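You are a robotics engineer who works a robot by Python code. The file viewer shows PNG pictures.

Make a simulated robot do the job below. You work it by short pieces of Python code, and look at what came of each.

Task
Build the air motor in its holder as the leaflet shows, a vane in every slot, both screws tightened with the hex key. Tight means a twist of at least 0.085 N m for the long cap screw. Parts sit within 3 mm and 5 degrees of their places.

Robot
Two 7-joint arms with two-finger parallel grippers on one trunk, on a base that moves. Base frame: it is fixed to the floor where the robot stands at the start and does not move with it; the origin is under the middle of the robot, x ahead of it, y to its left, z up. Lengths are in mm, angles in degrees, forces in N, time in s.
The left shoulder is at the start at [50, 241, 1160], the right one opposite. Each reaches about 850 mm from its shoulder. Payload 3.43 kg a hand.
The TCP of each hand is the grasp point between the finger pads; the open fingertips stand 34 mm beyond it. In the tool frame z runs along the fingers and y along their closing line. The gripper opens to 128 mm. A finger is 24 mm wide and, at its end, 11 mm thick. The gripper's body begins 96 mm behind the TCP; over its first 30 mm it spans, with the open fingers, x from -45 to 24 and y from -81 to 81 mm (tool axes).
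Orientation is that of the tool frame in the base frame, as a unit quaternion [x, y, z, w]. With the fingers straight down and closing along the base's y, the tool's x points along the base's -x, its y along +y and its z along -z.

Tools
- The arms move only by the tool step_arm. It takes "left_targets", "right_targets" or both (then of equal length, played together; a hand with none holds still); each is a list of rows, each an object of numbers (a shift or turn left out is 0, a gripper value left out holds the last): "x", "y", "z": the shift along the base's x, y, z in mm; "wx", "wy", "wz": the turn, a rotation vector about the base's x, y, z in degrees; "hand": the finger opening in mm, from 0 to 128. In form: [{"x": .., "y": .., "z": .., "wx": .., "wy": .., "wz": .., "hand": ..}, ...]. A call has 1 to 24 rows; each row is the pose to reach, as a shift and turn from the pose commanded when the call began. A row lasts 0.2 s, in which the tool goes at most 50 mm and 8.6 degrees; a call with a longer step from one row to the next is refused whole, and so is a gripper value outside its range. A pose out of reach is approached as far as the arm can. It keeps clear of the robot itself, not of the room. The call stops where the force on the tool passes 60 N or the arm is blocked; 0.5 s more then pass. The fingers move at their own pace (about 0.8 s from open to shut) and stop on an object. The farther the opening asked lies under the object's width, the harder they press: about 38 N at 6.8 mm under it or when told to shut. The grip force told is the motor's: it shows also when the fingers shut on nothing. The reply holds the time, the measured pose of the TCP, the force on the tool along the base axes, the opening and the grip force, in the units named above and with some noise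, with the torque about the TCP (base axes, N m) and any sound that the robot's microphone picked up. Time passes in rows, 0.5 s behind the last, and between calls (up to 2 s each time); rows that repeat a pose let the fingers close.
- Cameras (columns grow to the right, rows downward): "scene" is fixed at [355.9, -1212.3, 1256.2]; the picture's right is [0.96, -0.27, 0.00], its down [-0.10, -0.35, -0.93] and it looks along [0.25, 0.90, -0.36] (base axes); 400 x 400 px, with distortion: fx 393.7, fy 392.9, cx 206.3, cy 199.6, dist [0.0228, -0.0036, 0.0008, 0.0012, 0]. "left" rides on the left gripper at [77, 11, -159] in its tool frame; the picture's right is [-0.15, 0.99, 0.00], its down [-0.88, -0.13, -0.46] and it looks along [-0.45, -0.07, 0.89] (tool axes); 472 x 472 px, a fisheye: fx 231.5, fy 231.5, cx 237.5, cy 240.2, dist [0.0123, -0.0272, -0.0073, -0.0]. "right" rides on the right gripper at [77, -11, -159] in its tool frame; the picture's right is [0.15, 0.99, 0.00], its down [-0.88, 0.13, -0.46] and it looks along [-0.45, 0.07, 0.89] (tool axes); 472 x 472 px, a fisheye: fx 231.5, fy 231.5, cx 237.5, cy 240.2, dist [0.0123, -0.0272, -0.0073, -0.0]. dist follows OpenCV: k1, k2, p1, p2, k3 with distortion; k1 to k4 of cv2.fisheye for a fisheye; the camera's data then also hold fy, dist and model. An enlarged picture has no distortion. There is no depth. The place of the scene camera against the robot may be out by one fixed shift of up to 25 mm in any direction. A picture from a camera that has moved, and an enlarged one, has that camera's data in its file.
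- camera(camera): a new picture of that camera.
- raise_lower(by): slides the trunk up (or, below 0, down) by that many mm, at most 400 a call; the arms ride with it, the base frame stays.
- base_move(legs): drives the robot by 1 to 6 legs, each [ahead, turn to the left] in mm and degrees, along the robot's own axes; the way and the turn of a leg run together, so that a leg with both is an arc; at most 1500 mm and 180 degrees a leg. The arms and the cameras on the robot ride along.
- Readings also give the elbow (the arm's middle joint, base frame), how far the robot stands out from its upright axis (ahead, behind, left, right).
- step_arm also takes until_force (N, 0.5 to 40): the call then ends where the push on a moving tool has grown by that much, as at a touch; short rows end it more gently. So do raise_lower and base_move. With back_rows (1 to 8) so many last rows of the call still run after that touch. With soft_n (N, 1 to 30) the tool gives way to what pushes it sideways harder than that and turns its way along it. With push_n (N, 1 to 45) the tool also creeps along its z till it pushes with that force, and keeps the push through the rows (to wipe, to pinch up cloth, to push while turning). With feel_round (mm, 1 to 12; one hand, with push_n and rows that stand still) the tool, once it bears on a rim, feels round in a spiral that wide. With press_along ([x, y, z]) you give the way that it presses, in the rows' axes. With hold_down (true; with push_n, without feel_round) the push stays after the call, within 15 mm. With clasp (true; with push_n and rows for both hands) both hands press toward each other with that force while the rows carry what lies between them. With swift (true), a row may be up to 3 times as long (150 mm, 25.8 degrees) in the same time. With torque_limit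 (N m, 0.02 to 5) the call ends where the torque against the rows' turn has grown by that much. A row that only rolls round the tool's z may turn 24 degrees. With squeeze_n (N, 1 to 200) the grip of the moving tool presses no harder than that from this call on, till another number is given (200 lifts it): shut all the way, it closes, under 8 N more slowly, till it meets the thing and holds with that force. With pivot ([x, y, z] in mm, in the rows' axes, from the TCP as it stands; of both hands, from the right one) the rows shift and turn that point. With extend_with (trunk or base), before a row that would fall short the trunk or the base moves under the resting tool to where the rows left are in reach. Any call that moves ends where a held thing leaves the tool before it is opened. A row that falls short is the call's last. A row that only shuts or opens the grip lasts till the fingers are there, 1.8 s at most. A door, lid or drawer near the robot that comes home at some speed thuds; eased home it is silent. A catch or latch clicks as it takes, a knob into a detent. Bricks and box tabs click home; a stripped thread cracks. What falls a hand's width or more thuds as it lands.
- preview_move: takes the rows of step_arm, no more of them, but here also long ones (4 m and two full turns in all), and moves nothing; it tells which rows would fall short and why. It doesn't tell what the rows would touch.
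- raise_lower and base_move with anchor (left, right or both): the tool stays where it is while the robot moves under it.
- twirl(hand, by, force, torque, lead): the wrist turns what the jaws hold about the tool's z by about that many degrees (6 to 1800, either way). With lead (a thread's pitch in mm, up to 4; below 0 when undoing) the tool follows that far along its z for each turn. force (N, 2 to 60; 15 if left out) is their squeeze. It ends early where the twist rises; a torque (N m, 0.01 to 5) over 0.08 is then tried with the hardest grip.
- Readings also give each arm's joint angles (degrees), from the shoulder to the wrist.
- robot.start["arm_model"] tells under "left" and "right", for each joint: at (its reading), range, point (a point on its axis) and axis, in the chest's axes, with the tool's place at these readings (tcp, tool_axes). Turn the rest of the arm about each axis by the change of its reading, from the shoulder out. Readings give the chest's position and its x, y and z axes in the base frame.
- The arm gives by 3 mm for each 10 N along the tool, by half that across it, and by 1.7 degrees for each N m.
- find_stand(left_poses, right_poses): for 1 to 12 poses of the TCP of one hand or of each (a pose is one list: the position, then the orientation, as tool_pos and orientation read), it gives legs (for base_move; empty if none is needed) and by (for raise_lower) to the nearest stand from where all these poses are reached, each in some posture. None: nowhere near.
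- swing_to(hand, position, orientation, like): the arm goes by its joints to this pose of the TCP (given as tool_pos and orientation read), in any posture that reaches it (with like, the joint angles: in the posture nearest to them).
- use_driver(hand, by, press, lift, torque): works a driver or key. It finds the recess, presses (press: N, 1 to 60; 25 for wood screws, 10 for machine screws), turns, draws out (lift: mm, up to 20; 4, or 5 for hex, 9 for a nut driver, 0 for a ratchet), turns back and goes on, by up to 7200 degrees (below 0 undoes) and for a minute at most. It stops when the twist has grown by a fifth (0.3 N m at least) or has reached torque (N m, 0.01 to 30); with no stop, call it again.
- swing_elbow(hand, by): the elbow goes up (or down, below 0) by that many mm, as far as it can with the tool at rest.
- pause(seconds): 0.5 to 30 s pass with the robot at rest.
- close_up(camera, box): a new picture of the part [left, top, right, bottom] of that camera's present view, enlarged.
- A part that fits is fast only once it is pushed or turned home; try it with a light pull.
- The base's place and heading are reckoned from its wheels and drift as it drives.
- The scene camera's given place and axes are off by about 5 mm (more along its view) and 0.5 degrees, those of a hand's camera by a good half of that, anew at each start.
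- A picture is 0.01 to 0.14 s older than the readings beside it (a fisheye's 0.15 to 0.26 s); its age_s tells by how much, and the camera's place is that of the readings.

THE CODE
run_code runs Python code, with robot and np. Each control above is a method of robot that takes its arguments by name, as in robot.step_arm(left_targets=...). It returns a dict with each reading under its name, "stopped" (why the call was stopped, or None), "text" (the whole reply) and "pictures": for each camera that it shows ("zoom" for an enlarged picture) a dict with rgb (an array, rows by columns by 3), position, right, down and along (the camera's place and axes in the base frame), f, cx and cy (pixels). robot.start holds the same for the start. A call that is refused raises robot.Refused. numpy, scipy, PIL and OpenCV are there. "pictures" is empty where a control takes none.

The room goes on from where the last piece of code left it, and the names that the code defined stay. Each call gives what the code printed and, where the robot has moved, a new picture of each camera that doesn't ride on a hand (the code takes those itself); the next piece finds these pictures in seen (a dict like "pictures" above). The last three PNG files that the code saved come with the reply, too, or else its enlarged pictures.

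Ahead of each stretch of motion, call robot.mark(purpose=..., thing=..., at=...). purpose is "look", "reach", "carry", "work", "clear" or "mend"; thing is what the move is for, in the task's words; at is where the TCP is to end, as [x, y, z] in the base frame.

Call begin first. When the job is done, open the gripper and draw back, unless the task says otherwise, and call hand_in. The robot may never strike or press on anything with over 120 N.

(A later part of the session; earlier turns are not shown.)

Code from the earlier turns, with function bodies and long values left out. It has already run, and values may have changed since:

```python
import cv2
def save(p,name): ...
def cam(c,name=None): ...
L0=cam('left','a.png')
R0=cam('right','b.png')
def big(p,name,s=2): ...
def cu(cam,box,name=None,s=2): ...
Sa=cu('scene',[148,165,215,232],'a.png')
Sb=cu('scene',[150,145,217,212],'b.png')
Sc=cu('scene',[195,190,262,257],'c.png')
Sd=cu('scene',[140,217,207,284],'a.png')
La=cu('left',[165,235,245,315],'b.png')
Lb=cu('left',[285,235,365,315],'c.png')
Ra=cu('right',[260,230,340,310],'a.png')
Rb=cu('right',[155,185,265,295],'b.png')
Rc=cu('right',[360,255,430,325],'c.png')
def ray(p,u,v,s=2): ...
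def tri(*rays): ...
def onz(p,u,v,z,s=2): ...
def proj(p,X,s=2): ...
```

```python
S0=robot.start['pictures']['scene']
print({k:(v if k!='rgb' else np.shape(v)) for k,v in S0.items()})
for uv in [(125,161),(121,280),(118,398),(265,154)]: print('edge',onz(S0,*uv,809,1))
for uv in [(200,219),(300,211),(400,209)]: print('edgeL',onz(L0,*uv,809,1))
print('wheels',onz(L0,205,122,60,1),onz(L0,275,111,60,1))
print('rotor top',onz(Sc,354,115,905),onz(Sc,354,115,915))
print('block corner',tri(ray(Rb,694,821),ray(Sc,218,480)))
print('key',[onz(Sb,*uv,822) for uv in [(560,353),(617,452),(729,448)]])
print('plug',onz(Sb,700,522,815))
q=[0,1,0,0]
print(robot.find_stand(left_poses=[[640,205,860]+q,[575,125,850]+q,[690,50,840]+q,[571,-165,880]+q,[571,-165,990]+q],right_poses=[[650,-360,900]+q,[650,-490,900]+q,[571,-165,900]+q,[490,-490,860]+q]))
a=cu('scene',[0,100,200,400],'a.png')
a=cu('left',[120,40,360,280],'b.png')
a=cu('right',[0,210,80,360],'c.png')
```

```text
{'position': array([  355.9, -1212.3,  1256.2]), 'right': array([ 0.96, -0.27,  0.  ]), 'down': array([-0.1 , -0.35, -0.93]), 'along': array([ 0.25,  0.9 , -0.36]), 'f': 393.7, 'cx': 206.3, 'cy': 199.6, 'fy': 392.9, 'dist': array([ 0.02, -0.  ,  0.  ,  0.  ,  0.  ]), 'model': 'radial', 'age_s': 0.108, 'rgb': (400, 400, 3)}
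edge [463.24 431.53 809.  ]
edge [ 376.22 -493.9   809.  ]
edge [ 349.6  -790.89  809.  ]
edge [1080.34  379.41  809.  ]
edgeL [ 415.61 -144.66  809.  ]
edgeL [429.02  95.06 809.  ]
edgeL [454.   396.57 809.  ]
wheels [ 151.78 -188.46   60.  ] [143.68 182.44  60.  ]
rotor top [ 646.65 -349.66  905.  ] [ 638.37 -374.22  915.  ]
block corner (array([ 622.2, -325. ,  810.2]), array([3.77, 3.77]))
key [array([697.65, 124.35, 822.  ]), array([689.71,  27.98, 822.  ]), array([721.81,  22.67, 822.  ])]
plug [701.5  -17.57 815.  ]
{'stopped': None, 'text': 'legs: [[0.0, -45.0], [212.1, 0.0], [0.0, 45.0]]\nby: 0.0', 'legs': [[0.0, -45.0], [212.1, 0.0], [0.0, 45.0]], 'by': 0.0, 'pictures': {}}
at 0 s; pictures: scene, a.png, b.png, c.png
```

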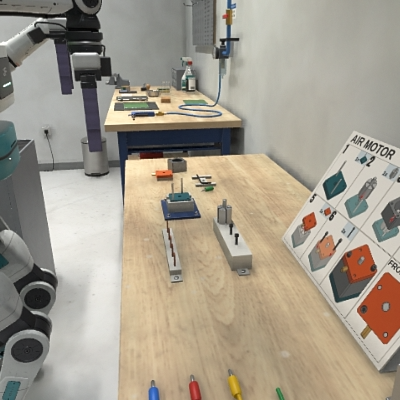

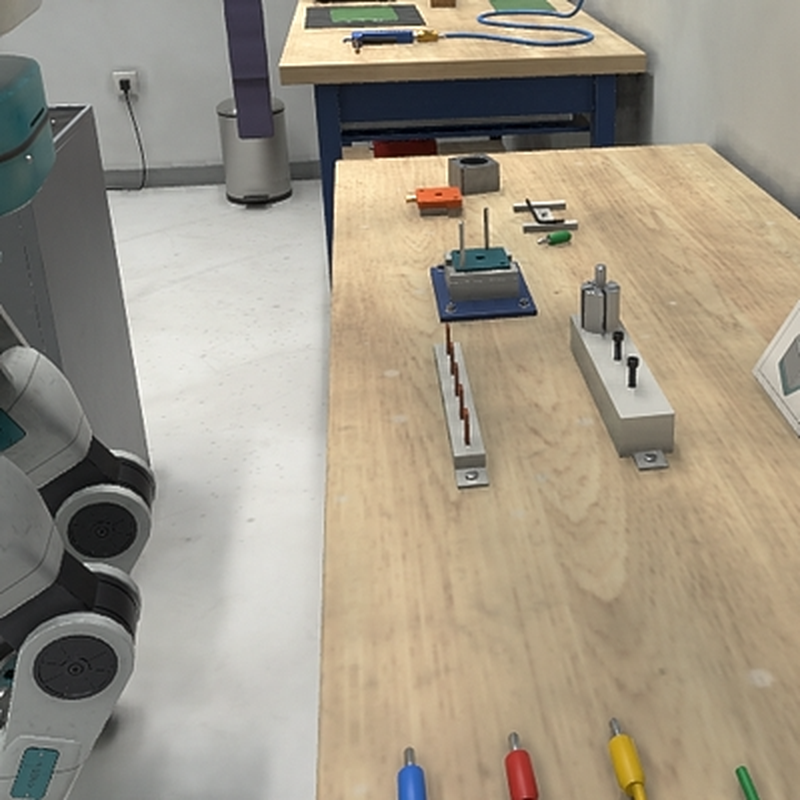

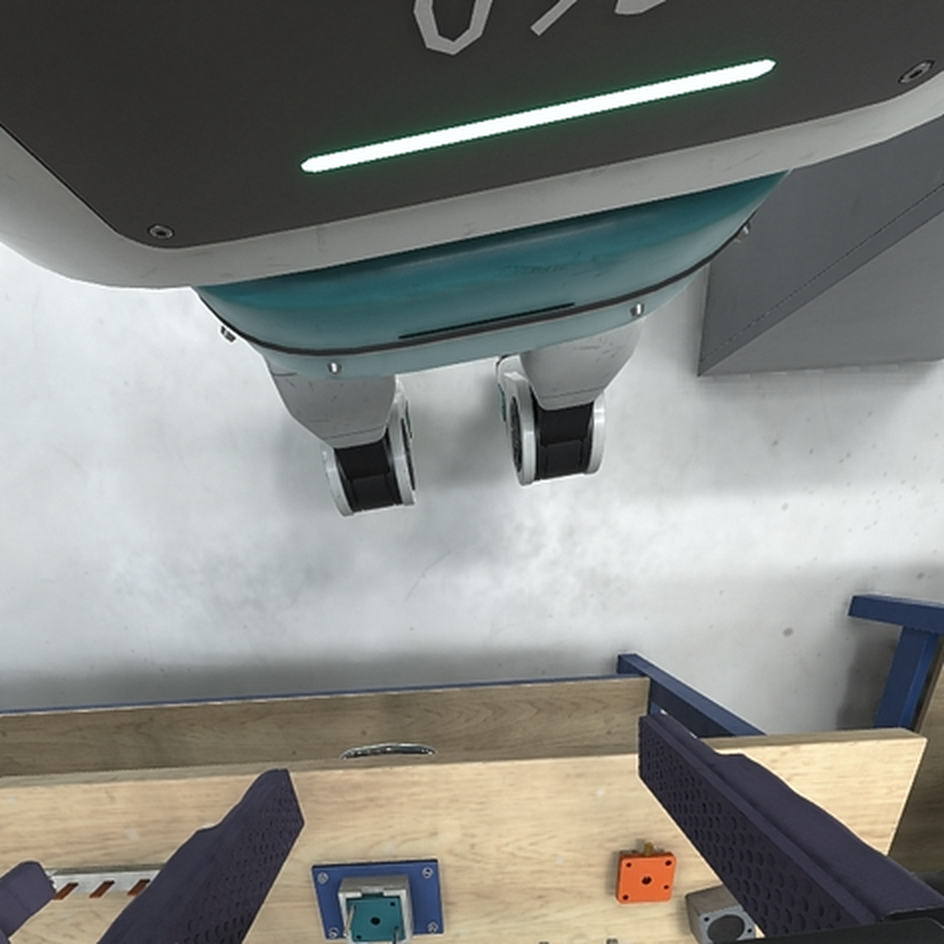

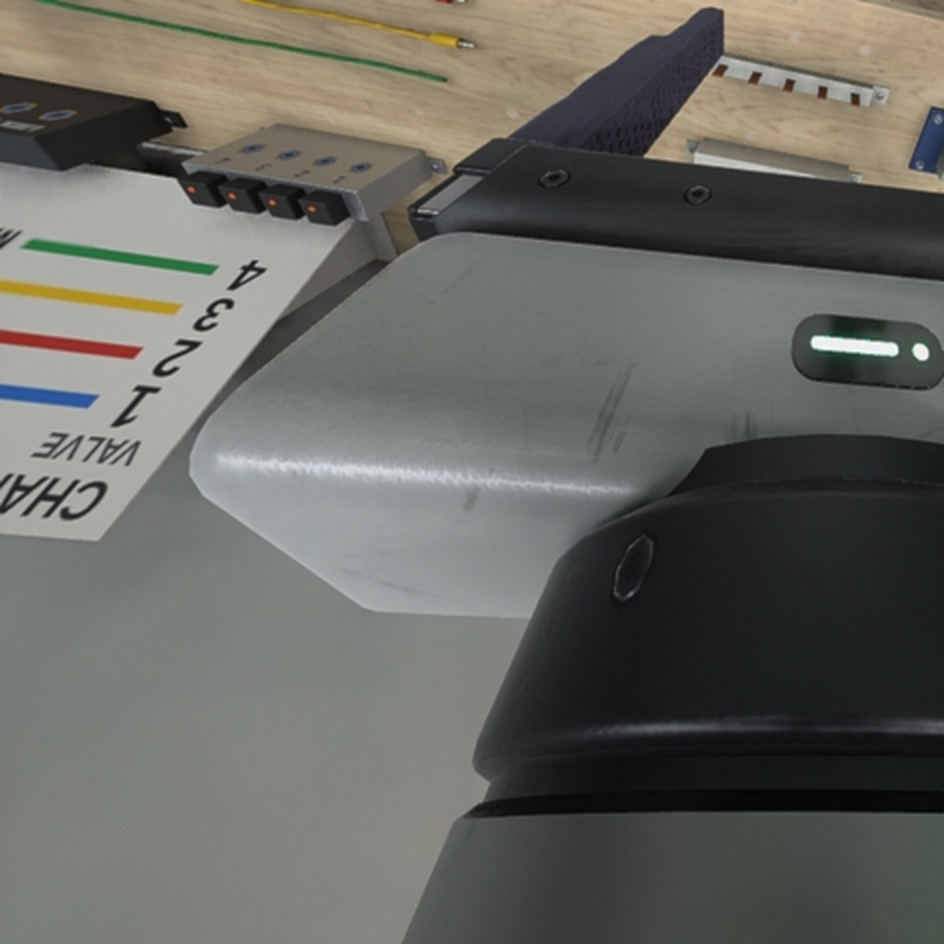

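```python
print('cabinet',onz(L0,319,90,0,1),onz(L0,322,60,0,1))
print('wheel R',onz(R0,283,78,100,1),onz(R0,283,95,100,1))
print('knees',tri(ray(L0,206,121,1),ray(R0,314,112,1)),tri(ray(L0,275,111,1),ray(R0,374,132,1)))
print('shelf',onz(L0,305,176,0,1))
from scipy.spatial.transform import Rotation as Rot
from scipy.optimize import least_squares
AM=robot.start['arm_model']
def fk(h,q):
    m=AM[h]; R=np.eye(3); t=np.zeros(3); pts=[]
    for i in range(7):
        a=np.array(m['axis'][i]); p=np.array(m['point'][i]); pts.append(R@p+t)
        Ri=Rot.from_rotvec(a/np.linalg.norm(a)*np.radians(q[i]-m['at'][i])).as_matrix()
        t=R@(p-Ri@p)+t; R=R@Ri
    return R@np.array(m['tcp'])+t, R@np.array(m['tool_axes']).T, pts
def Rdown(yaw): return Rot.from_euler('z',yaw,degrees=True)*Rot.from_quat([0,1,0,0])
def ik(h,P,Rw,q0,base=(0,0,0),cz=1160.6):
    Rb_=Rot.from_euler('z',base[2],degrees=True)
    Pc=Rb_.inv().apply(np.array(P,float)-[base[0],base[1],cz]); Rc_=Rb_.inv()*Rw
    lo,hi=np.array(AM[h]['range']).T
    def f(q):
        p,R,_=fk(h,q)
        return np.r_[p-Pc,300*(Rot.from_matrix(R)*Rc_.inv()).as_rotvec(),0.02*(q-q0)]
    s=least_squares(f,np.clip(q0,lo+.1,hi-.1),bounds=(lo,hi))
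    return s.x.round(0),round(np.linalg.norm(s.fun[:6]),1)
B=(148.5,-18.2,-14)
qr=np.array(AM['right']['at']); ql=np.array(AM['left']['at'])
for P in [(640,-360,915),(571,-165,915),(490,-490,880),(630,-490,910)]:
    for yaw in [-95,-50,-5,40,85]: print('R',P,yaw,ik('right',P,Rdown(yaw),qr,B))
for P in [(640,205,860),(571,-165,900),(690,70,850)]:
    for yaw in [-95,-5,85]: print('L',P,yaw,ik('left',P,Rdown(yaw),ql,B))
```

```text
cabinet [ 24.29 464.4    0.  ] [-172.77  516.07    0.  ]
wheel R [ -22.41 -196.31  100.  ] [  66.84 -183.07  100.  ]
knees (array([ 171.5, -131.2,  472.8]), array([1.78, 1.78])) (array([169.5, 114.8, 469.1]), array([1.02, 1.02]))
shelf [532.8  328.36   0.  ]
R (640, -360, 915) -95 (array([-66., 147.,  51.,  84., -66.,  66., -60.]), np.float64(28.1))
R (640, -360, 915) -50 (array([ -66.,  147.,   51.,   84.,  -66.,   66., -105.]), np.float64(28.1))
R (640, -360, 915) -5 (array([ -66.,  147.,   51.,   84.,  -66.,   66., -150.]), np.float64(28.1))
R (640, -360, 915) 40 (array([ -66.,  147.,   54.,   95.,  -80.,   64., -172.]), np.float64(69.4))
R (640, -360, 915) 85 (array([ -54.,  147.,   27.,  119., -120.,   32., -172.]), np.float64(170.2))
R (571, -165, 915) -95 (array([-66., 147.,  63., 112., -76.,  62., -27.]), np.float64(79.5))
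R (571, -165, 915) -50 (array([-66., 147.,  63., 112., -76.,  62., -72.]), np.float64(79.5))
R (571, -165, 915) -5 (array([ -66.,  147.,   63.,  112.,  -76.,   62., -117.]), np.float64(79.5))
R (571, -165, 915) 40 (array([ -66.,  147.,   63.,  112.,  -76.,   62., -162.]), np.float64(79.5))
R (571, -165, 915) 85 (array([ -66.,  147.,   61.,  129.,  -99.,   58., -172.]), np.float64(128.1))
R (490, -490, 880) -95 (array([-46., 134.,  17., 101., -62.,  51., -74.]), np.float64(0.0))
R (490, -490, 880) -50 (array([ -49.,  129.,   24.,  101.,  -68.,   56., -116.]), np.float64(0.0))
R (490, -490, 880) -5 (array([ -51.,  126.,   28.,  101.,  -71.,   59., -160.]), np.float64(0.0))
R (490, -490, 880) 40 (array([ -45.,  135.,   16.,  117.,  -90.,   44., -172.]), np.float64(76.6))
R (490, -490, 880) 85 (array([ -42.,  147.,  -17.,  107., -164.,  -19., -149.]), np.float64(99.6))
R (630, -490, 910) -95 (array([-66., 147.,  38.,  65., -53.,  66., -84.]), np.float64(5.2))
R (630, -490, 910) -50 (array([ -66.,  147.,   38.,   65.,  -53.,   66., -129.]), np.float64(5.2))
R (630, -490, 910) -5 (array([ -66.,  147.,   38.,   66.,  -54.,   66., -172.]), np.float64(7.5))
R (630, -490, 910) 40 (array([ -65.,  138.,   47.,   96.,  -90.,   61., -172.]), np.float64(116.6))
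R (630, -490, 910) 85 (array([ -53.,  147.,   -4.,   83., -164.,  -35., -142.]), np.float64(148.7))
L (640, 205, 860) -95 (array([ 119.,   47., -147.,  126., -110.,   56., -172.]), np.float64(109.4))
L (640, 205, 860) -5 (array([  97.,   66., -110.,  108.,  -92.,   76., -129.]), np.float64(0.0))
L (640, 205, 860) 85 (array([  96.,   66., -109.,  108.,  -92.,   76.,  -39.]), np.float64(0.0))
L (571, -165, 900) -95 (array([  94.,    6.,  -99.,   91.,  -90.,   81., -172.]), np.float64(35.8))
L (571, -165, 900) -5 (array([  98.,    3., -104.,   82.,  -80.,   77.,  -94.]), np.float64(0.0))
L (571, -165, 900) 85 (array([ 103.,    2., -111.,   82.,  -73.,   72.,   -6.]), np.float64(0.0))
L (690, 70, 850) -95 (array([ 118.,   25., -147.,  111.,  -97.,   42., -172.]), np.float64(94.3))
L (690, 70, 850) -5 (array([  93.,   39., -109.,   90.,  -87.,   74., -121.]), np.float64(0.0))
L (690, 70, 850) 85 (array([  95.,   39., -110.,   90.,  -86.,   73.,  -32.]), np.float64(0.0))
at 0 s; pictures: none, as the robot has not moved
```

```python
robot.mark(purpose="reach",thing="rotor",at=[412,-454,1087])
r=robot.base_move(legs=[[150,-14]])
print(r['text'])
ST=dict(r)
L1=cam('left'); R1=cam('right'); big(L1,'a.png'); big(R1,'b.png')
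```

```text
time_s: 1.7
left_tool_pos: [435.1, -124.9, 1160.4]
left_orientation: [0.118, 0.993, -0.001, 0.0]
left_ft_force: [1.0, -0.4, -0.6]
left_ft_torque: [0.01, -0.01, -0.01]
left_grip_width: 127.7
left_grasp_force: 0.2
left_joint angles: [123.7, 6.8, -80.0, 94.6, -55.0, 99.3, -86.1]
left_elbow: [507.7, 159.1, 1335.7]
right_tool_pos: [415.3, -451.7, 1085.8]
right_orientation: [0.12, 0.993, 0.0, 0.0]
right_ft_force: [-0.5, -0.2, -0.2]
right_ft_torque: [0.02, 0.0, 0.02]
right_grip_width: 127.8
right_grasp_force: 0.0
right_joint angles: [-12.3, 118.6, 27.8, 113.1, -59.2, 90.5, -146.6]
right_elbow: [126.5, -534.8, 1311.4]
trunk travel left (down, up): [-332.0, 69.0]
robot x, y, heading: [149.7, -18.9, -13.8]
stands out: [408.0, 280.0, 311.0, 583.0]
chest position: [149.0, -17.0, 1160.8]
chest axes: [[0.9714, -0.2376, -0.0002], [0.2376, 0.9714, 0.0001], [0.0002, -0.0002, 1.0]]
at 2 s; pictures: scene, a.png, b.png
```

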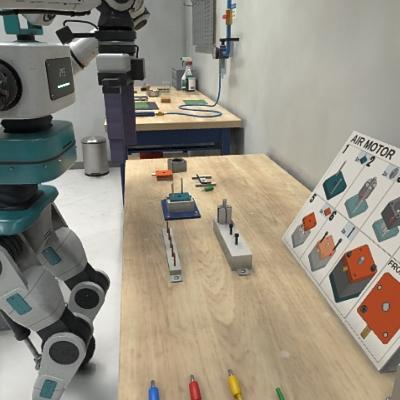

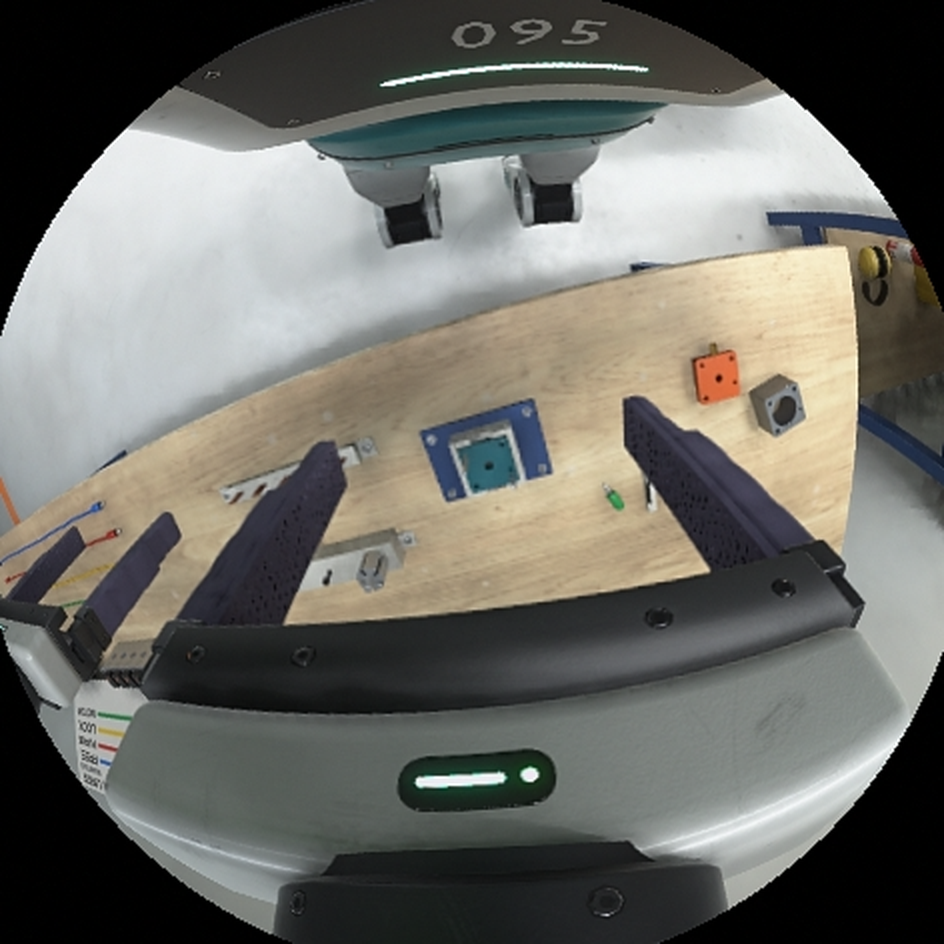

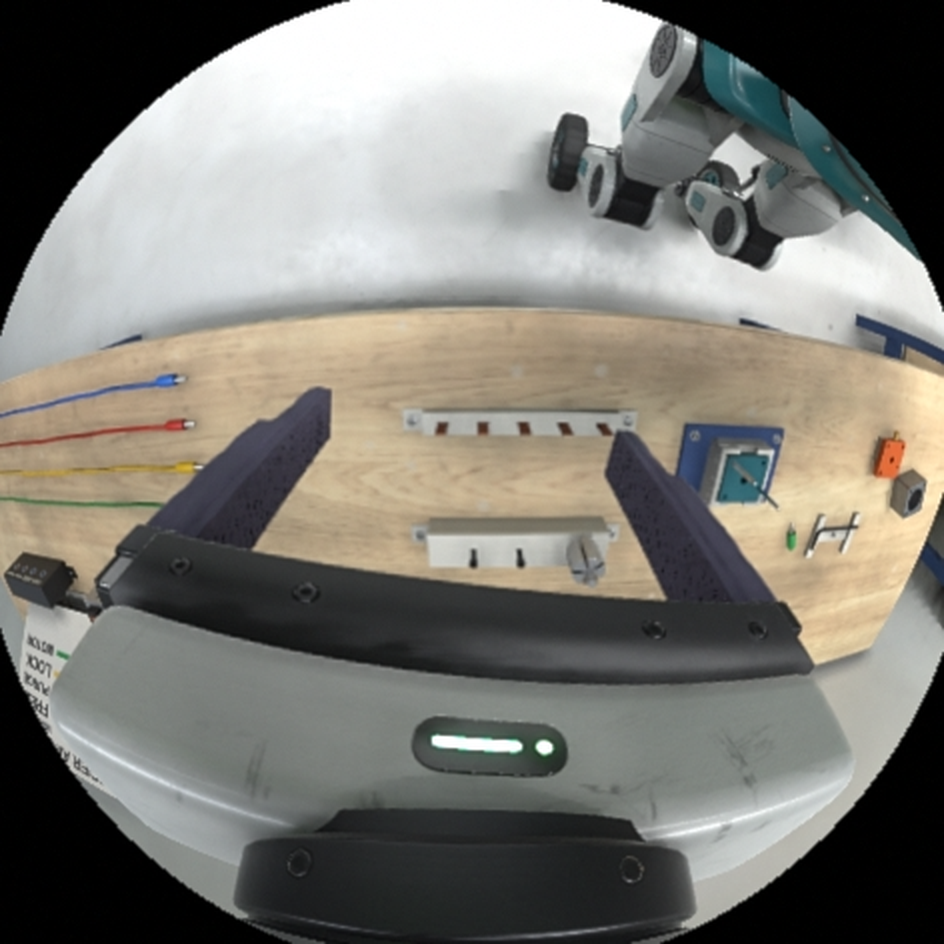

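```python
r=robot.camera(camera='right'); print(r.keys(), r['text'])
for i in range(4):
    p=cam('right'); print(p['position'],np.round(p['along'],4).tolist(),np.round(p['right'],4).tolist())
R1a=cu('right',[330,200,410,280],'a.png')
R1b=cu('right',[225,235,315,325],'b.png')
L1a=cu('left',[203,187,283,267],'c.png')
L1b=cu('left',[140,240,220,320]); L1c=cu('left',[332,155,412,235]); R1c=cu('right',[198,150,322,274]); R1d=cu('right',[385,205,465,285])
```

```text
dict_keys(['stopped', 'text', 'taken', 'pictures']) taken
[ 337.5 -444.3 1246.5] [0.4532, -0.0422, -0.8904] [0.0946, 0.9955, 0.0009]
[ 337.5 -444.3 1246.5] [0.4532, -0.0422, -0.8904] [0.0946, 0.9955, 0.0009]
[ 337.5 -444.3 1246.5] [0.4532, -0.0422, -0.8904] [0.0946, 0.9955, 0.0009]
[ 337.5 -444.3 1246.5] [0.4532, -0.0422, -0.8904] [0.0946, 0.9955, 0.0009]
at 2 s; pictures: a.png, b.png, c.png
```

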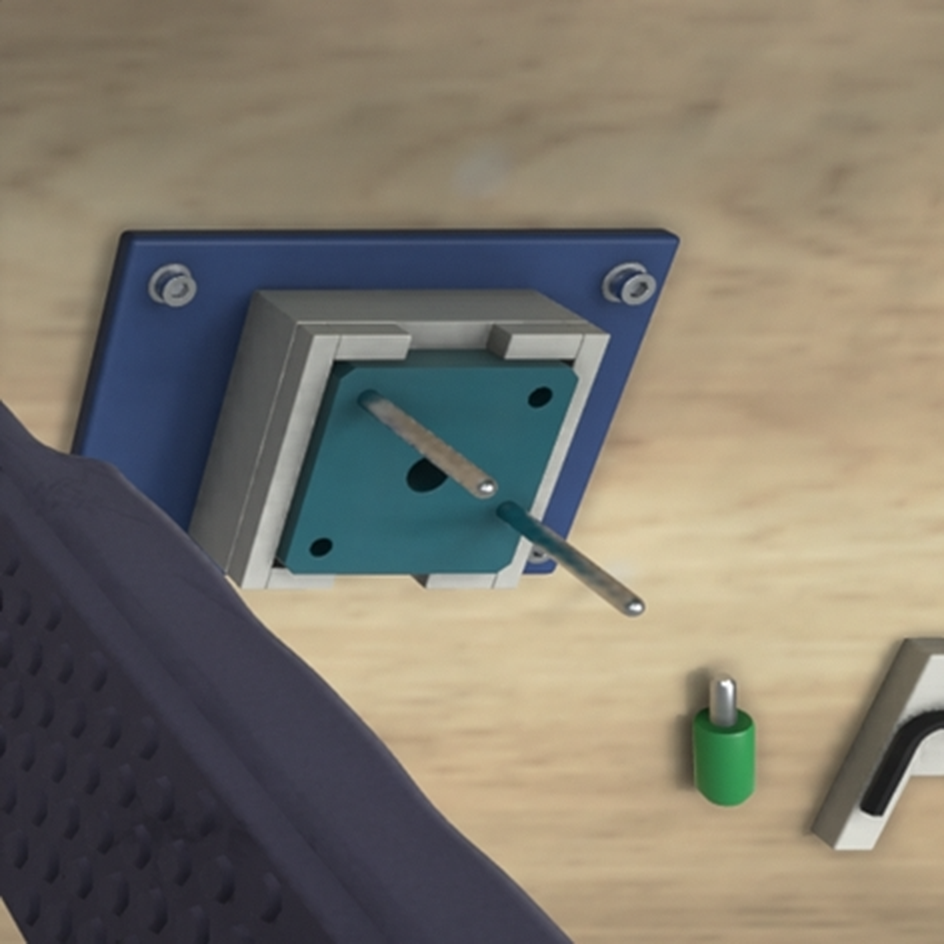

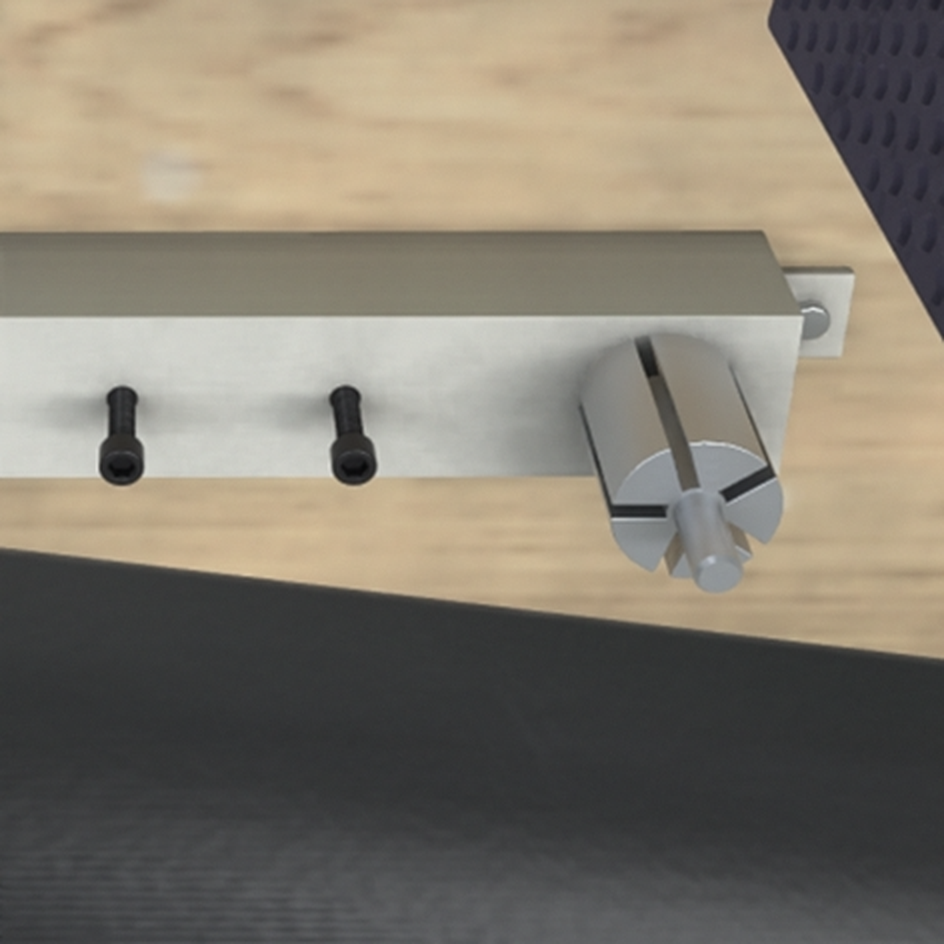

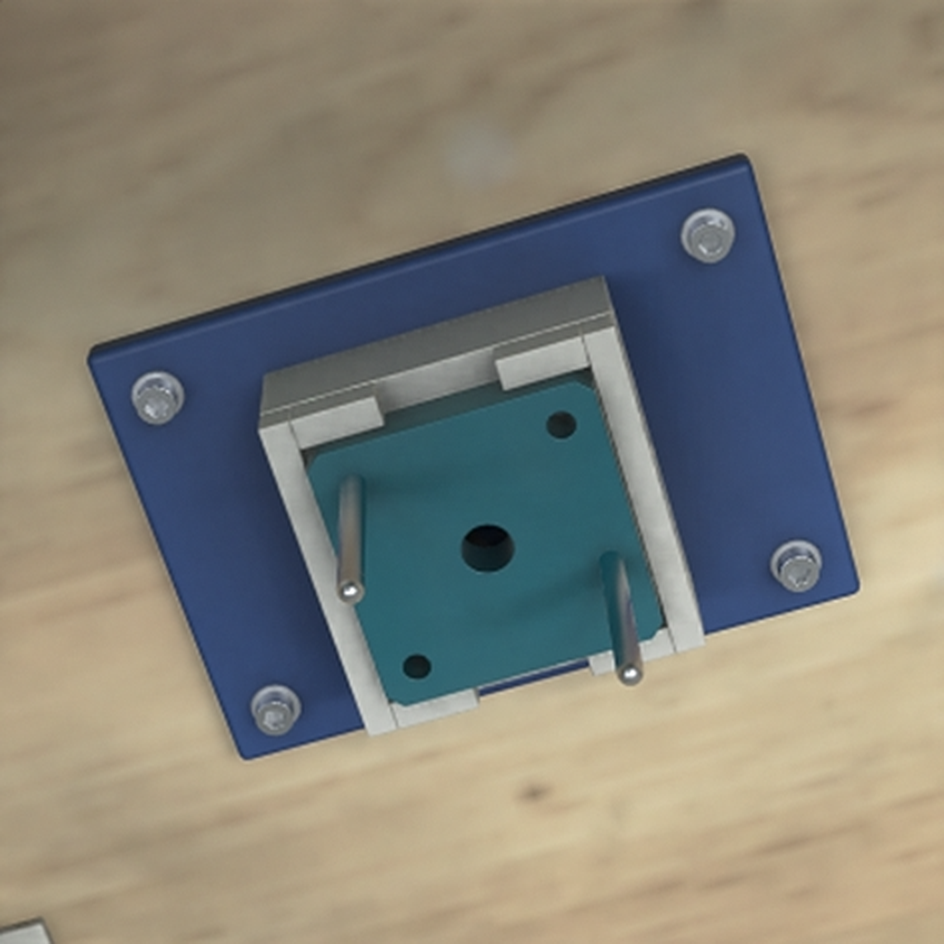

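```python
RfA=cu('right',[110,180,190,260],'a.png')
RfB=cu('right',[285,200,365,280],'b.png')
RfC=cu('right',[60,130,420,400],'c.png')
```

```text
at 2 s; pictures: a.png, b.png, c.png
```

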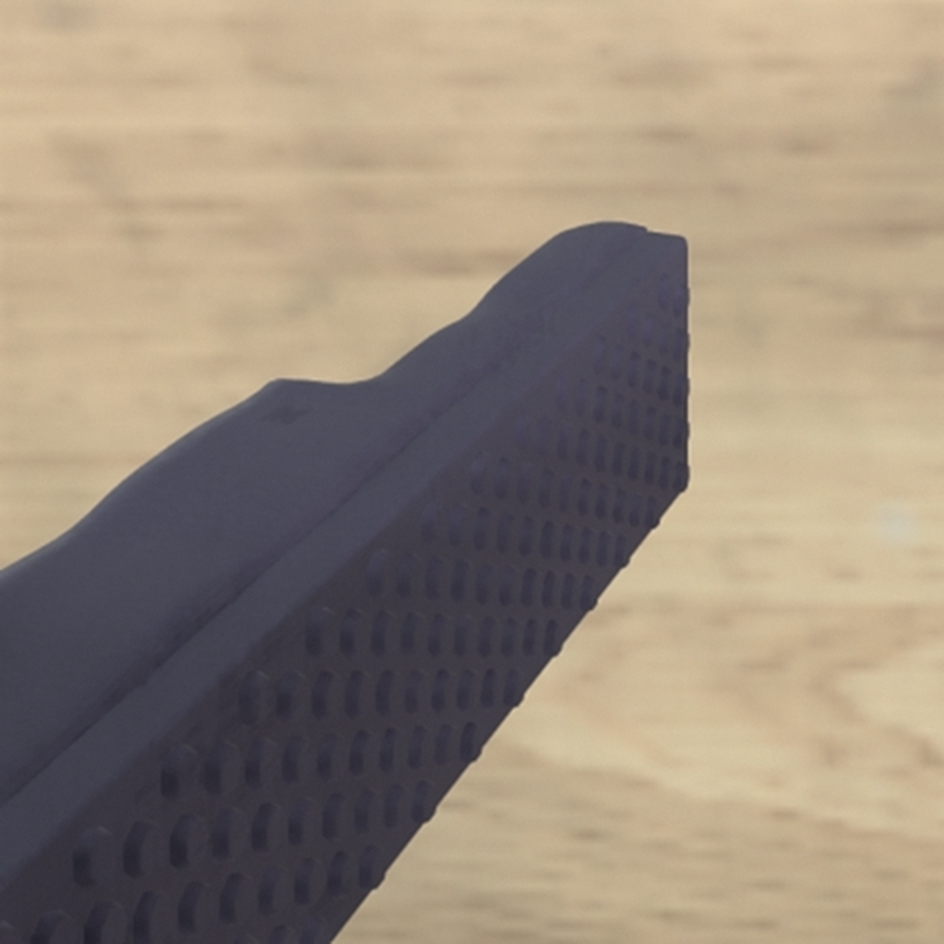

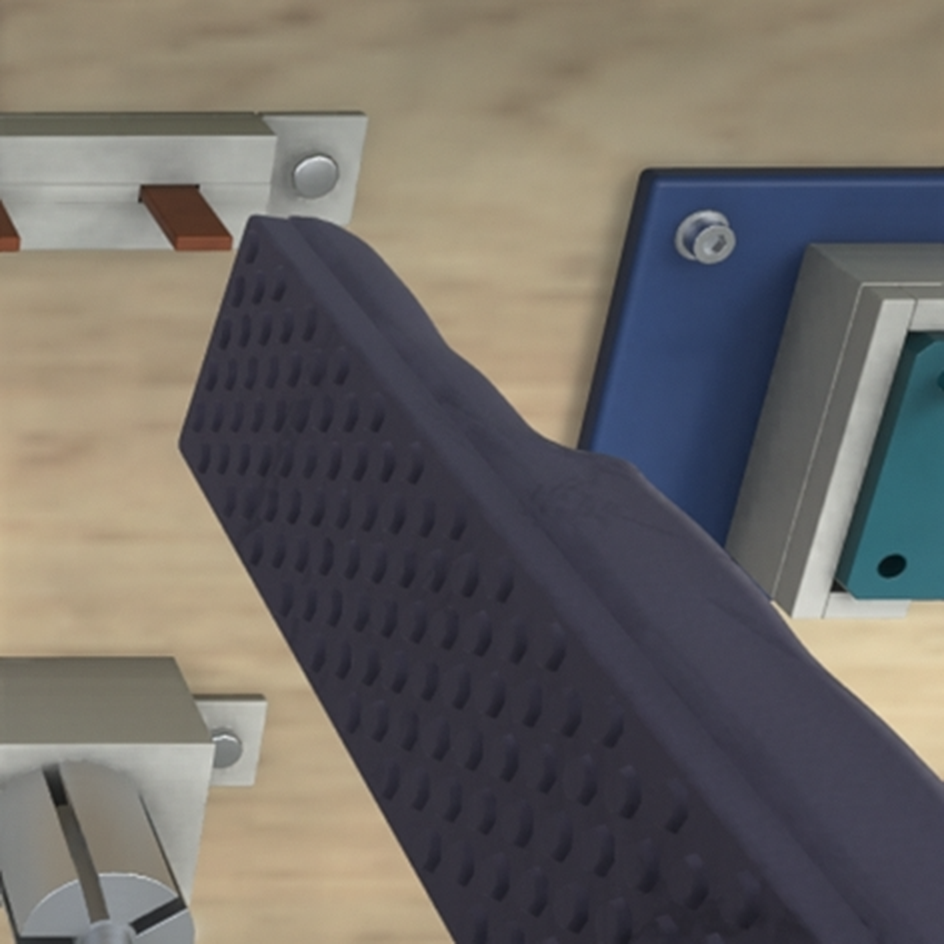

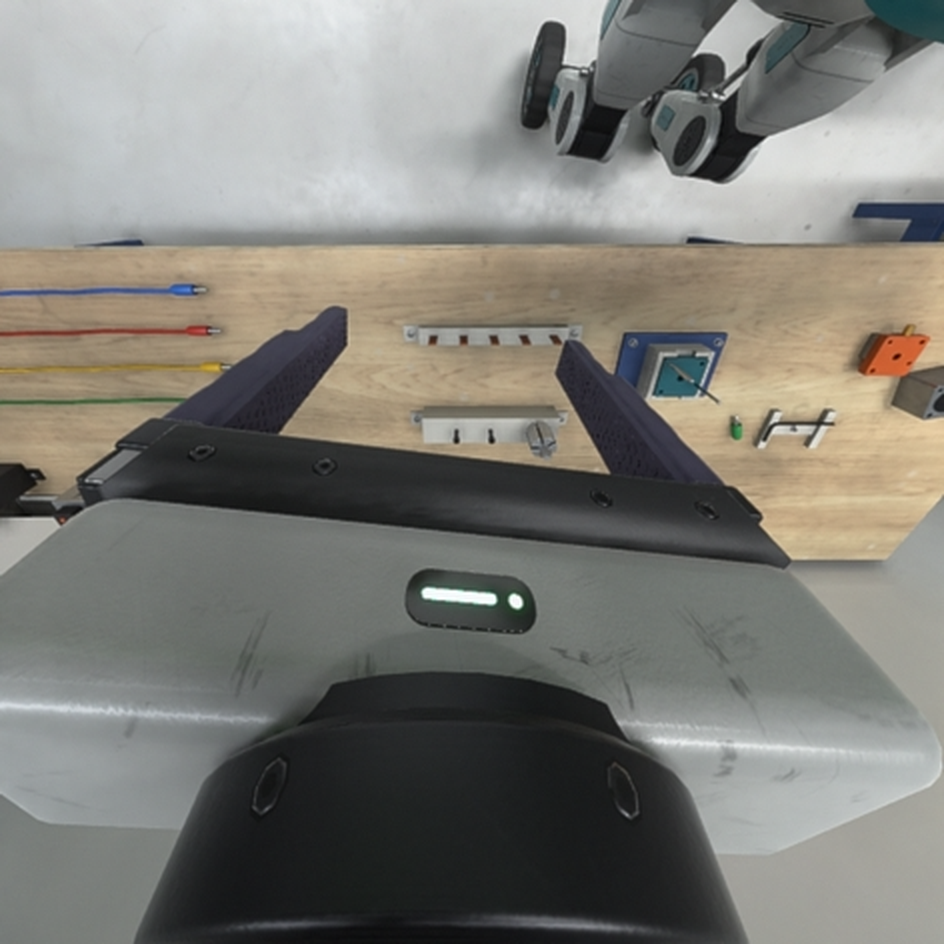

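```python
def mount(h):
    s=1 if h=='right' else -1
    a=np.radians(8.47)*s; t=np.radians(27.08)
    right=np.array([np.sin(a),np.cos(a),0]); fw=np.array([-np.cos(a),np.sin(a),0])
    along=fw*np.sin(t)+np.array([0,0,np.cos(t)]); down=np.cross(along,right)
    return np.array([76.6,-11.2*s,-159.4]),np.c_[right,down,along]
print(mount('right'))
def camR(p):
    M=np.c_[p['right'],p['down'],p['along']]; U,_,V=np.linalg.svd(M); return U@V
def toolpose(p,h):
    c,M=mount(h); R=camR(p)@M.T; return np.array(p['position'])-R@c,R
CAL={'left':np.zeros(6),'right':np.zeros(6)}
def intool(p,h,cal=None):
    cal=CAL[h] if cal is None else cal
    c,M=mount(h); M=Rot.from_rotvec(np.radians(cal[3:])).as_matrix()@M
    q=dict(p); q.update(position=c+cal[:3],right=M[:,0],down=M[:,1],along=M[:,2]); return q
def fix(p,h,cal=None):
    t,R=toolpose(p,h); q=intool(p,h,cal)
    q.update(position=t+R@q['position'],right=R@q['right'],down=R@q['down'],along=R@q['along']); return q
for p,uv in [(RfA,(687,237)),(RfA,(688,487)),(RfB,(248,215)),(RfB,(178,444))]:
    print(onz(intool(p,'right'),*uv,34))
print(toolpose(R1,'right'),toolpose(L1,'left'))
LfA=cu('left',[115,205,195,285],'a.png')
LfB=cu('left',[290,185,370,265],'b.png')
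LfC=cu('left',[60,130,420,400],'c.png')
```

```text
(array([  76.6,  -11.2, -159.4]), array([[ 0.15, -0.88, -0.45],
       [ 0.99,  0.13,  0.07],
       [ 0.  , -0.46,  0.89]]))
[ 14.41 -66.23  34.  ]
[ -9.36 -66.1   34.  ]
[14.26 63.76 34.  ]
[-8.9  63.88 34.  ]
(array([ 414.55, -451.68, 1087.09]), array([[-0.97,  0.24,  0.  ],
       [ 0.24,  0.97,  0.  ],
       [ 0.  ,  0.  , -1.  ]])) (array([ 435.07, -126.43, 1159.66]), array([[-0.97,  0.23,  0.  ],
       [ 0.23,  0.97, -0.  ],
       [-0.  , -0.  , -1.  ]]))
at 2 s; pictures: a.png, b.png, c.png
```

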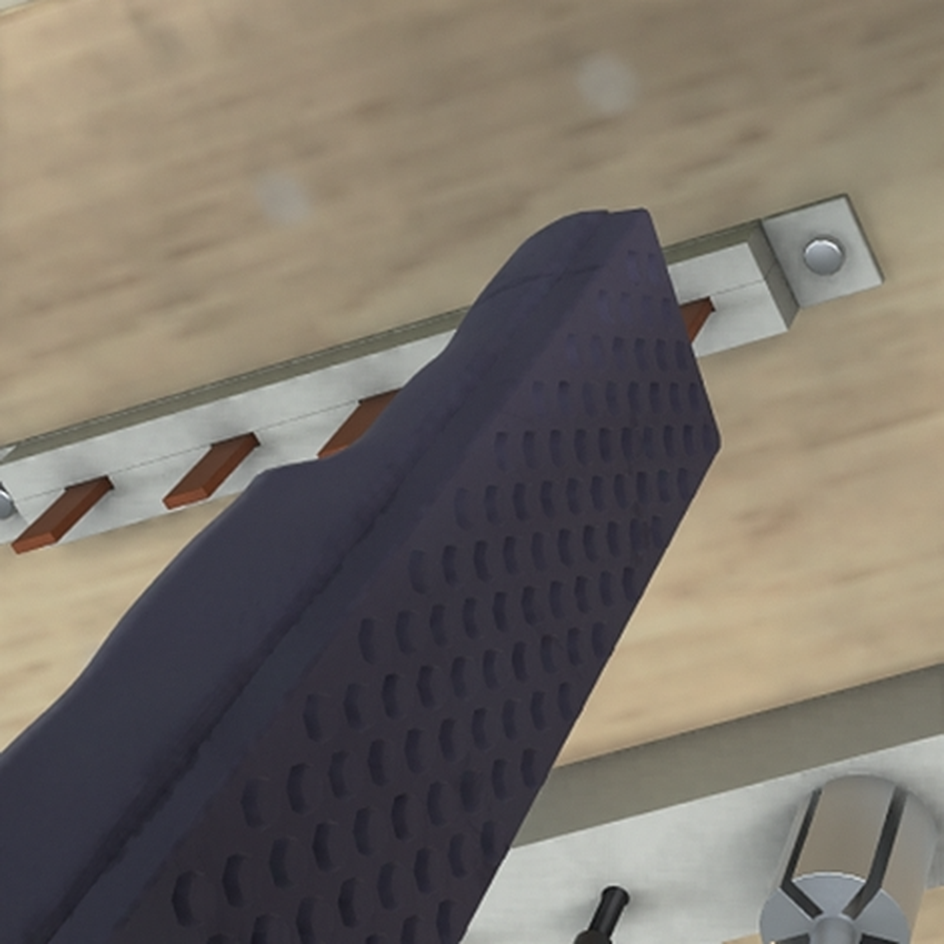

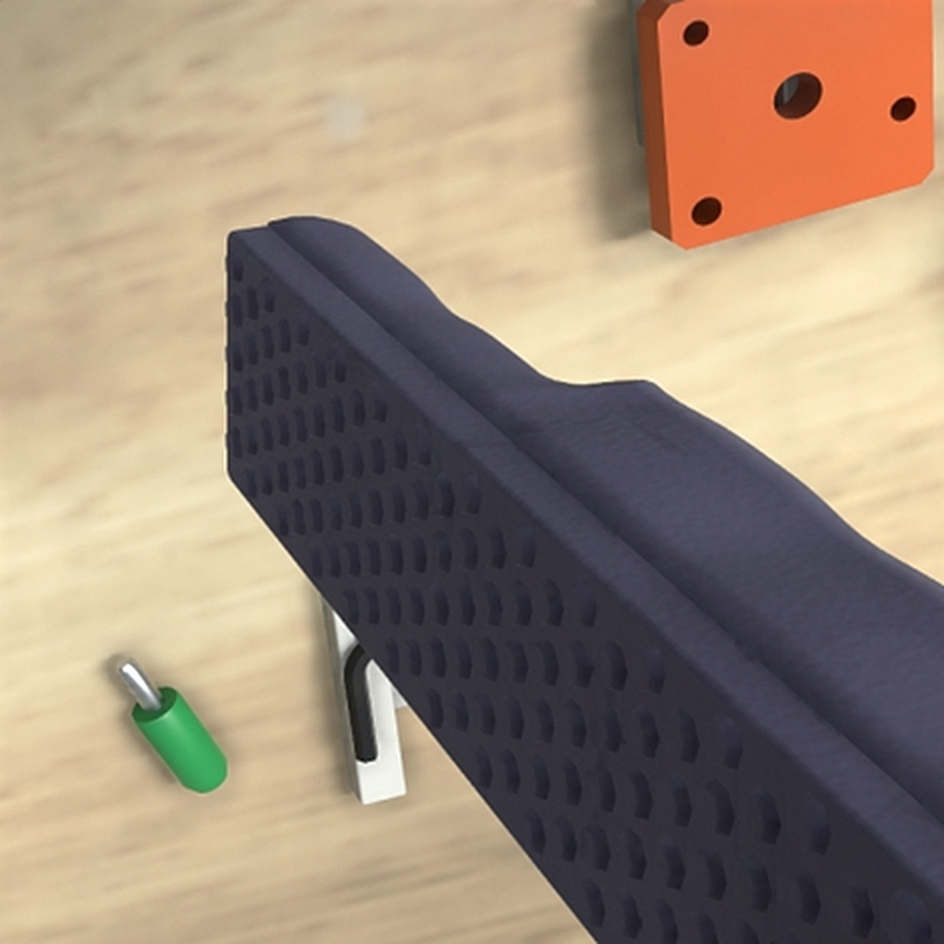

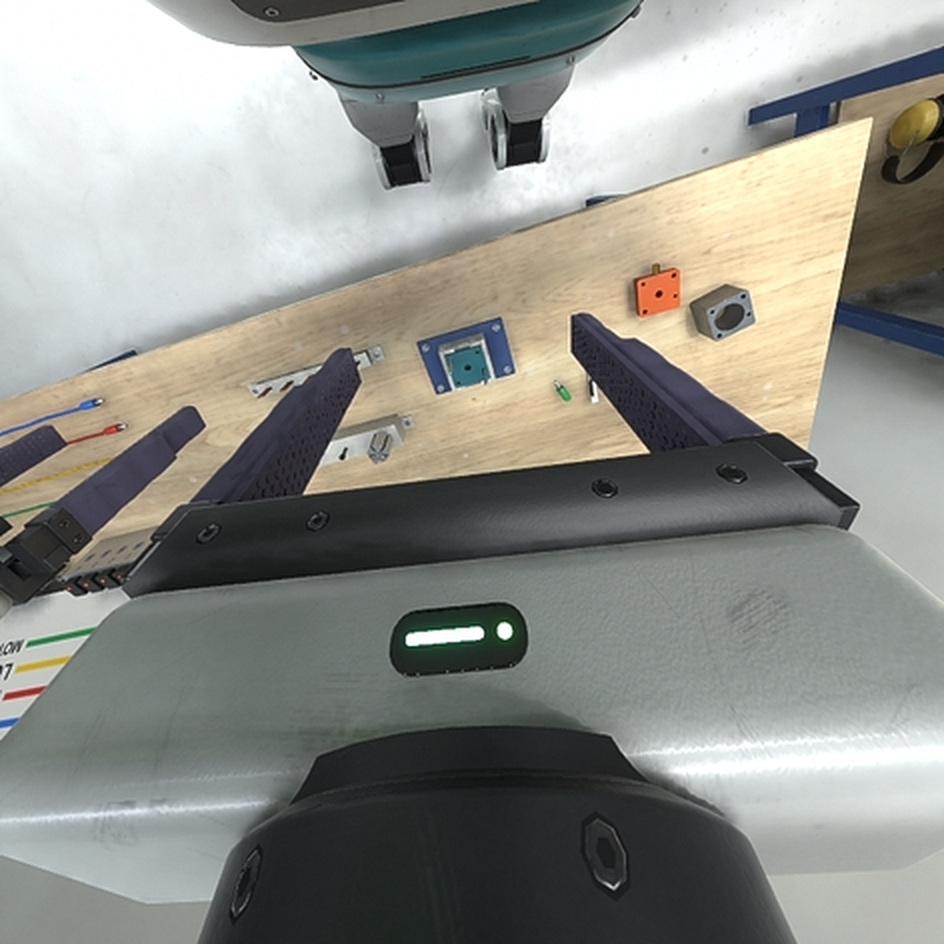

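```python
OBS=[]  # (name, picture, cam, epoch, u, v)
def ob(p,h,ep,**kw):
    for k,uv in kw.items(): OBS.append((k,p,h,ep,uv[0],uv[1]))
ob(La,'left',0,c=(471,546),s1=(552,466),s2=(393,622),pA=(331,608),pB=(553,714),b1=(220,352),b2=(272,607),b3=(715,327),b4=(741,585),knot=(487,697))
ob(Ra,'right',0,s1=(648,521),s2=(384,638),pA=(520,629),b1=(287,303),b2=(174,584),b4=(656,680),knot=(295,722))
ob(Sa,'scene',1,c=(376,374),s2=(475,399),pA=(292,221),pB=(402,156),b1=(244,587),b2=(572,564),b3=(201,406),knot=(717,528),cc=(190,91),cA=(123,116),c1=(114,73),cB=(217,67),c2=(267,108))
ob(Lb,'left',0,cc=(306,342),cA=(234,280),c1=(394,271),cB=(386,369),c2=(222,410),hA=(547,497),hB=(721,544))
ob(Rc,'right',0,cc=(371,378),cA=(354,322),c1=(459,344),cB=(409,411),c2=(284,411),hA=(491,532),hB=(577,592),h1=(609,531))
ob(Sb,'scene',1,hA=(283,205),hB=(325,160),h1=(235,172))
ob(R1a,'right',1,s1=(540,397),s2=(320,546),pA=(485,488),pB=(634,606),b1=(177,289),b3=(635,287))
ob(L1a,'left',1,c=(487,548),s1=(561,424),s2=(416,666),pA=(350,590),pB=(630,673),b1=(156,403),b2=(274,715),b3=(710,241),b4=(799,571),knot=(530,793))
ob(LfB,'left',1,cc=(798,95),cA=(695,32),cB=(902,108),c2=(706,211))
ob(R1b,'right',1,rt=(719,572),sc1=(354,465),sc2=(121,465))
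ob(Sc,'scene',1,rt=(354,112),sc1=(432,410),sc2=(497,525))
ob(RfB,'right',1,v5=(203,243),rv=(315,177))
ob(LfA,'left',1,v1=(33,543),v2=(186,497),rv=(822,257))
ob(Rb,'right',0,v1=(76,399),v2=(242,435),v3=(407,470),v4=(568,506),v5=(726,540),rv=(843,497))
ob(Sd,'scene',1,v1=(409,437),v2=(387,330),v3=(364,232),v4=(345,141),v5=(326,56))
GOBS=[('right',RfA,'tip',1,-1,(687,237)),('right',RfA,'tip',-1,-1,(688,487)),('right',RfB,'tip',1,1,(248,215)),('right',RfB,'tip',-1,1,(178,444)),
('left',LfA,'tip',1,-1,(648,209)),('left',LfA,'tip',-1,-1,(721,444)),('left',LfB,'tip',1,1,(228,232)),('left',LfB,'tip',-1,1,(228,473))]
for h,p,L in [('right',RfC,[(202,453),(325,466),(601,498),(707,510),(269,786),(623,790),(516,601)]),('left',LfC,[(208,533),(317,520),(605,488),(731,473),(246,884),(606,855),(504,631)])]:
    for (n,sy),uv in zip([('g2',-1),('g1',-1),('g1',1),('g2',1),('g3',-1),('g3',1),('g4',1)],L): GOBS.append((h,p,n,1,sy,uv))
SC=np.zeros(6)
def fixs(p,c=None):
    c=SC if c is None else c
    R=Rot.from_rotvec(np.radians(c[3:])).as_matrix()@camR(p); q=dict(p); q.update(position=np.array(p['position'])+c[:3],right=R[:,0],down=R[:,1],along=R[:,2]); return q
def F(p,h): return fixs(p) if h=='scene' else fix(p,h)
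def BA(verbose=True,sp=0.4,sa=0.06):
    global SC,LM,GP
    names=sorted({o[0] for o in OBS}); names=[n for n in names if len({tuple(o[1]['position']) for o in OBS if o[0]==n})>=2]
    obs=[o for o in OBS if o[0] in names]
    views=sorted({tuple(o[1]['position']) for o in obs if o[2]!='scene'})
    X0=np.array([tri(*[ray(F(o[1],o[2]),o[4],o[5]) for o in obs if o[0]==n])[0] for n in names])
    g0=np.array([11.7,64.5,34, 20,25,-100, 20,45,-100, 30,15,-150, 24,5,-120.])
    x0=np.r_[np.zeros(21),g0,X0.ravel(),np.zeros(6*len(views))]; nl=36+X0.size
    def f(x,det=False):
        cal={'left':x[0:6],'right':x[6:12]}; sc=x[12:18]; od=x[18:21]; g=dict(zip(['tip','g1','g2','g3','g4'],x[21:36].reshape(5,3))); X=dict(zip(names,x[36:nl].reshape(-1,3))); V=dict(zip(views,x[nl:].reshape(-1,6)))
        res=[]; cache={}
        Ro=Rot.from_euler('z',od[2],degrees=True).as_matrix()
        for n,p,h,ep,u,v in obs:
            if id(p) not in cache:
                cache[id(p)]=fixs(p,sc) if h=='scene' else fixs(fix(p,h,cal[h]),V[tuple(p['position'])])
            P=X[n] if ep==1 else Ro@X[n]+[od[0],od[1],0]
            res.append((proj(cache[id(p)],P)-[u,v])/1.0)
        for h,p,n,sx,sy,uv in GOBS:
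            res.append((proj(intool(p,h,cal[h]),g[n]*[sx,sy,1])-uv)/(1.5 if n=='tip' else 1.0))
        if det: return res
        pr=np.r_[x[0:3]/3,x[3:6]/.4,x[6:9]/3,x[9:12]/.4,sc[:3]/15,sc[3:]/.5,od/[4,4,.5],(g['tip']-[11.8,64.3,34])/[.4,.4,.4],(x[nl:].reshape(-1,6)/[sp,sp,sp,sa,sa,sa]).ravel()]
        return np.r_[np.ravel(res),pr]
    s=least_squares(f,x0,loss='soft_l1',f_scale=2,x_scale='jac',max_nfev=30)
    x=s.x; CAL['left']=x[0:6]; CAL['right']=x[6:12]; SC=x[12:18]; LM=dict(zip(names,x[36:nl].reshape(-1,3))); GP=x[21:36].reshape(5,3)
    sd=np.sqrt(np.diag(np.linalg.pinv(s.jac.T@s.jac)))
    print('L',x[0:6],sd[0:6]);print('R',x[6:12],sd[6:12]);print('S',SC,'od',x[18:21],'tip',GP[0])
    r=np.array(f(x,True)); print('rms',np.sqrt((r**2).mean()),[( (obs+GOBS)[i][0],(obs+GOBS)[i][2],r[i].round(1).tolist()) for i in np.argsort(-np.abs(r).max(1))[:5]])
    if verbose:
        for i,n in enumerate(names): print(n,LM[n],sd[36+3*i:39+3*i])
        for v,d in zip(views,x[nl:].reshape(-1,6)): print(np.array(v),d)
BA()
```

```text
L [ 1.62 -1.04  0.95  0.02  0.06  0.5 ] [0.96 0.41 1.87 0.09 0.17 0.07]
R [-0.03  1.67 -3.31  0.13 -0.33  0.1 ] [0.98 0.38 1.91 0.09 0.19 0.07]
S [ 4.34  9.89 -4.05 -0.24  0.17  0.03] od [ 0.05 -1.39  0.1 ] tip [11.91 66.16 33.88]
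rms 4.204176118465507 [('right', 'g3', [51.3, -9.9]), ('left', 'g3', [21.6, -6.6]), ('h1', 'right', [-15.1, 0.1]), ('left', 'g3', [6.8, 10.0]), ('right', 'g3', [9.2, 3.3])]
b1 [ 528.24 -222.58  822.03] [1.35 0.73 2.07]
b2 [ 603.35 -229.91  821.81] [1.44 0.78 2.11]
b3 [ 538.89 -108.1   822.51] [1.38 0.83 2.12]
b4 [ 613.93 -115.29  822.18] [1.48 0.88 2.17]
c [ 571.21 -168.86  850.28] [1.34 0.77 2.08]
c1 [557.97 146.24 832.63] [1.55 1.4  2.4 ]
c2 [595.83 101.28 832.16] [1.55 1.28 2.34]
cA [554.23 105.   832.48] [1.49 1.27 2.34]
cB [588.82 144.64 832.56] [1.58 1.43 2.4 ]
cc [576.97 123.8  832.35] [1.54 1.34 2.37]
h1 [614.68 211.22 854.98] [ 2.69 12.02  4.36]
hA [624.14 181.66 850.58] [1.67 1.58 2.45]
hB [647.15 228.63 850.92] [1.8  1.81 2.55]
knot [ 649.73 -188.51  808.74] [1.56 0.86 2.18]
pA [ 548.6  -187.3   896.75] [1.2  0.71 2.  ]
pB [ 583.13 -147.27  897.16] [1.25 0.76 2.04]
rt [ 644.76 -354.19  902.24] [1.43 0.69 2.11]
rv [ 508.98 -300.67  815.51] [1.38 0.69 2.11]
s1 [ 552.45 -146.08  850.25] [1.32 0.78 2.06]
s2 [ 589.98 -191.68  850.18] [1.36 0.77 2.08]
sc1 [ 638.53 -423.6   867.2 ] [1.48 0.74 2.14]
sc2 [ 634.08 -473.16  866.74] [1.5  0.79 2.15]
v1 [ 490.86 -491.31  849.86] [1.37 0.82 2.11]
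v2 [ 494.75 -451.52  849.86] [1.35 0.75 2.09]
v3 [ 498.25 -411.59  849.9 ] [1.33 0.73 2.07]
v4 [ 502.15 -371.95  850.22] [1.32 0.71 2.07]
v5 [ 505.99 -332.29  850.62] [1.31 0.65 2.07]
[ 226.4  -25.2 1319.4] [ 0.69  0.16 -0.34  0.12 -0.05  0.01]
[ 283.7 -369.  1246.7] [-0.65  0.24  1.54 -0.03 -0.   -0.02]
[ 337.5 -444.3 1246.5] [-0.79  0.02  0.95  0.02  0.    0.04]
[ 363.2  -97.3 1319. ] [-0.52 -0.35  1.09  0.16 -0.04 -0.14]
at 2 s; pictures: none, as the robot has not moved
```

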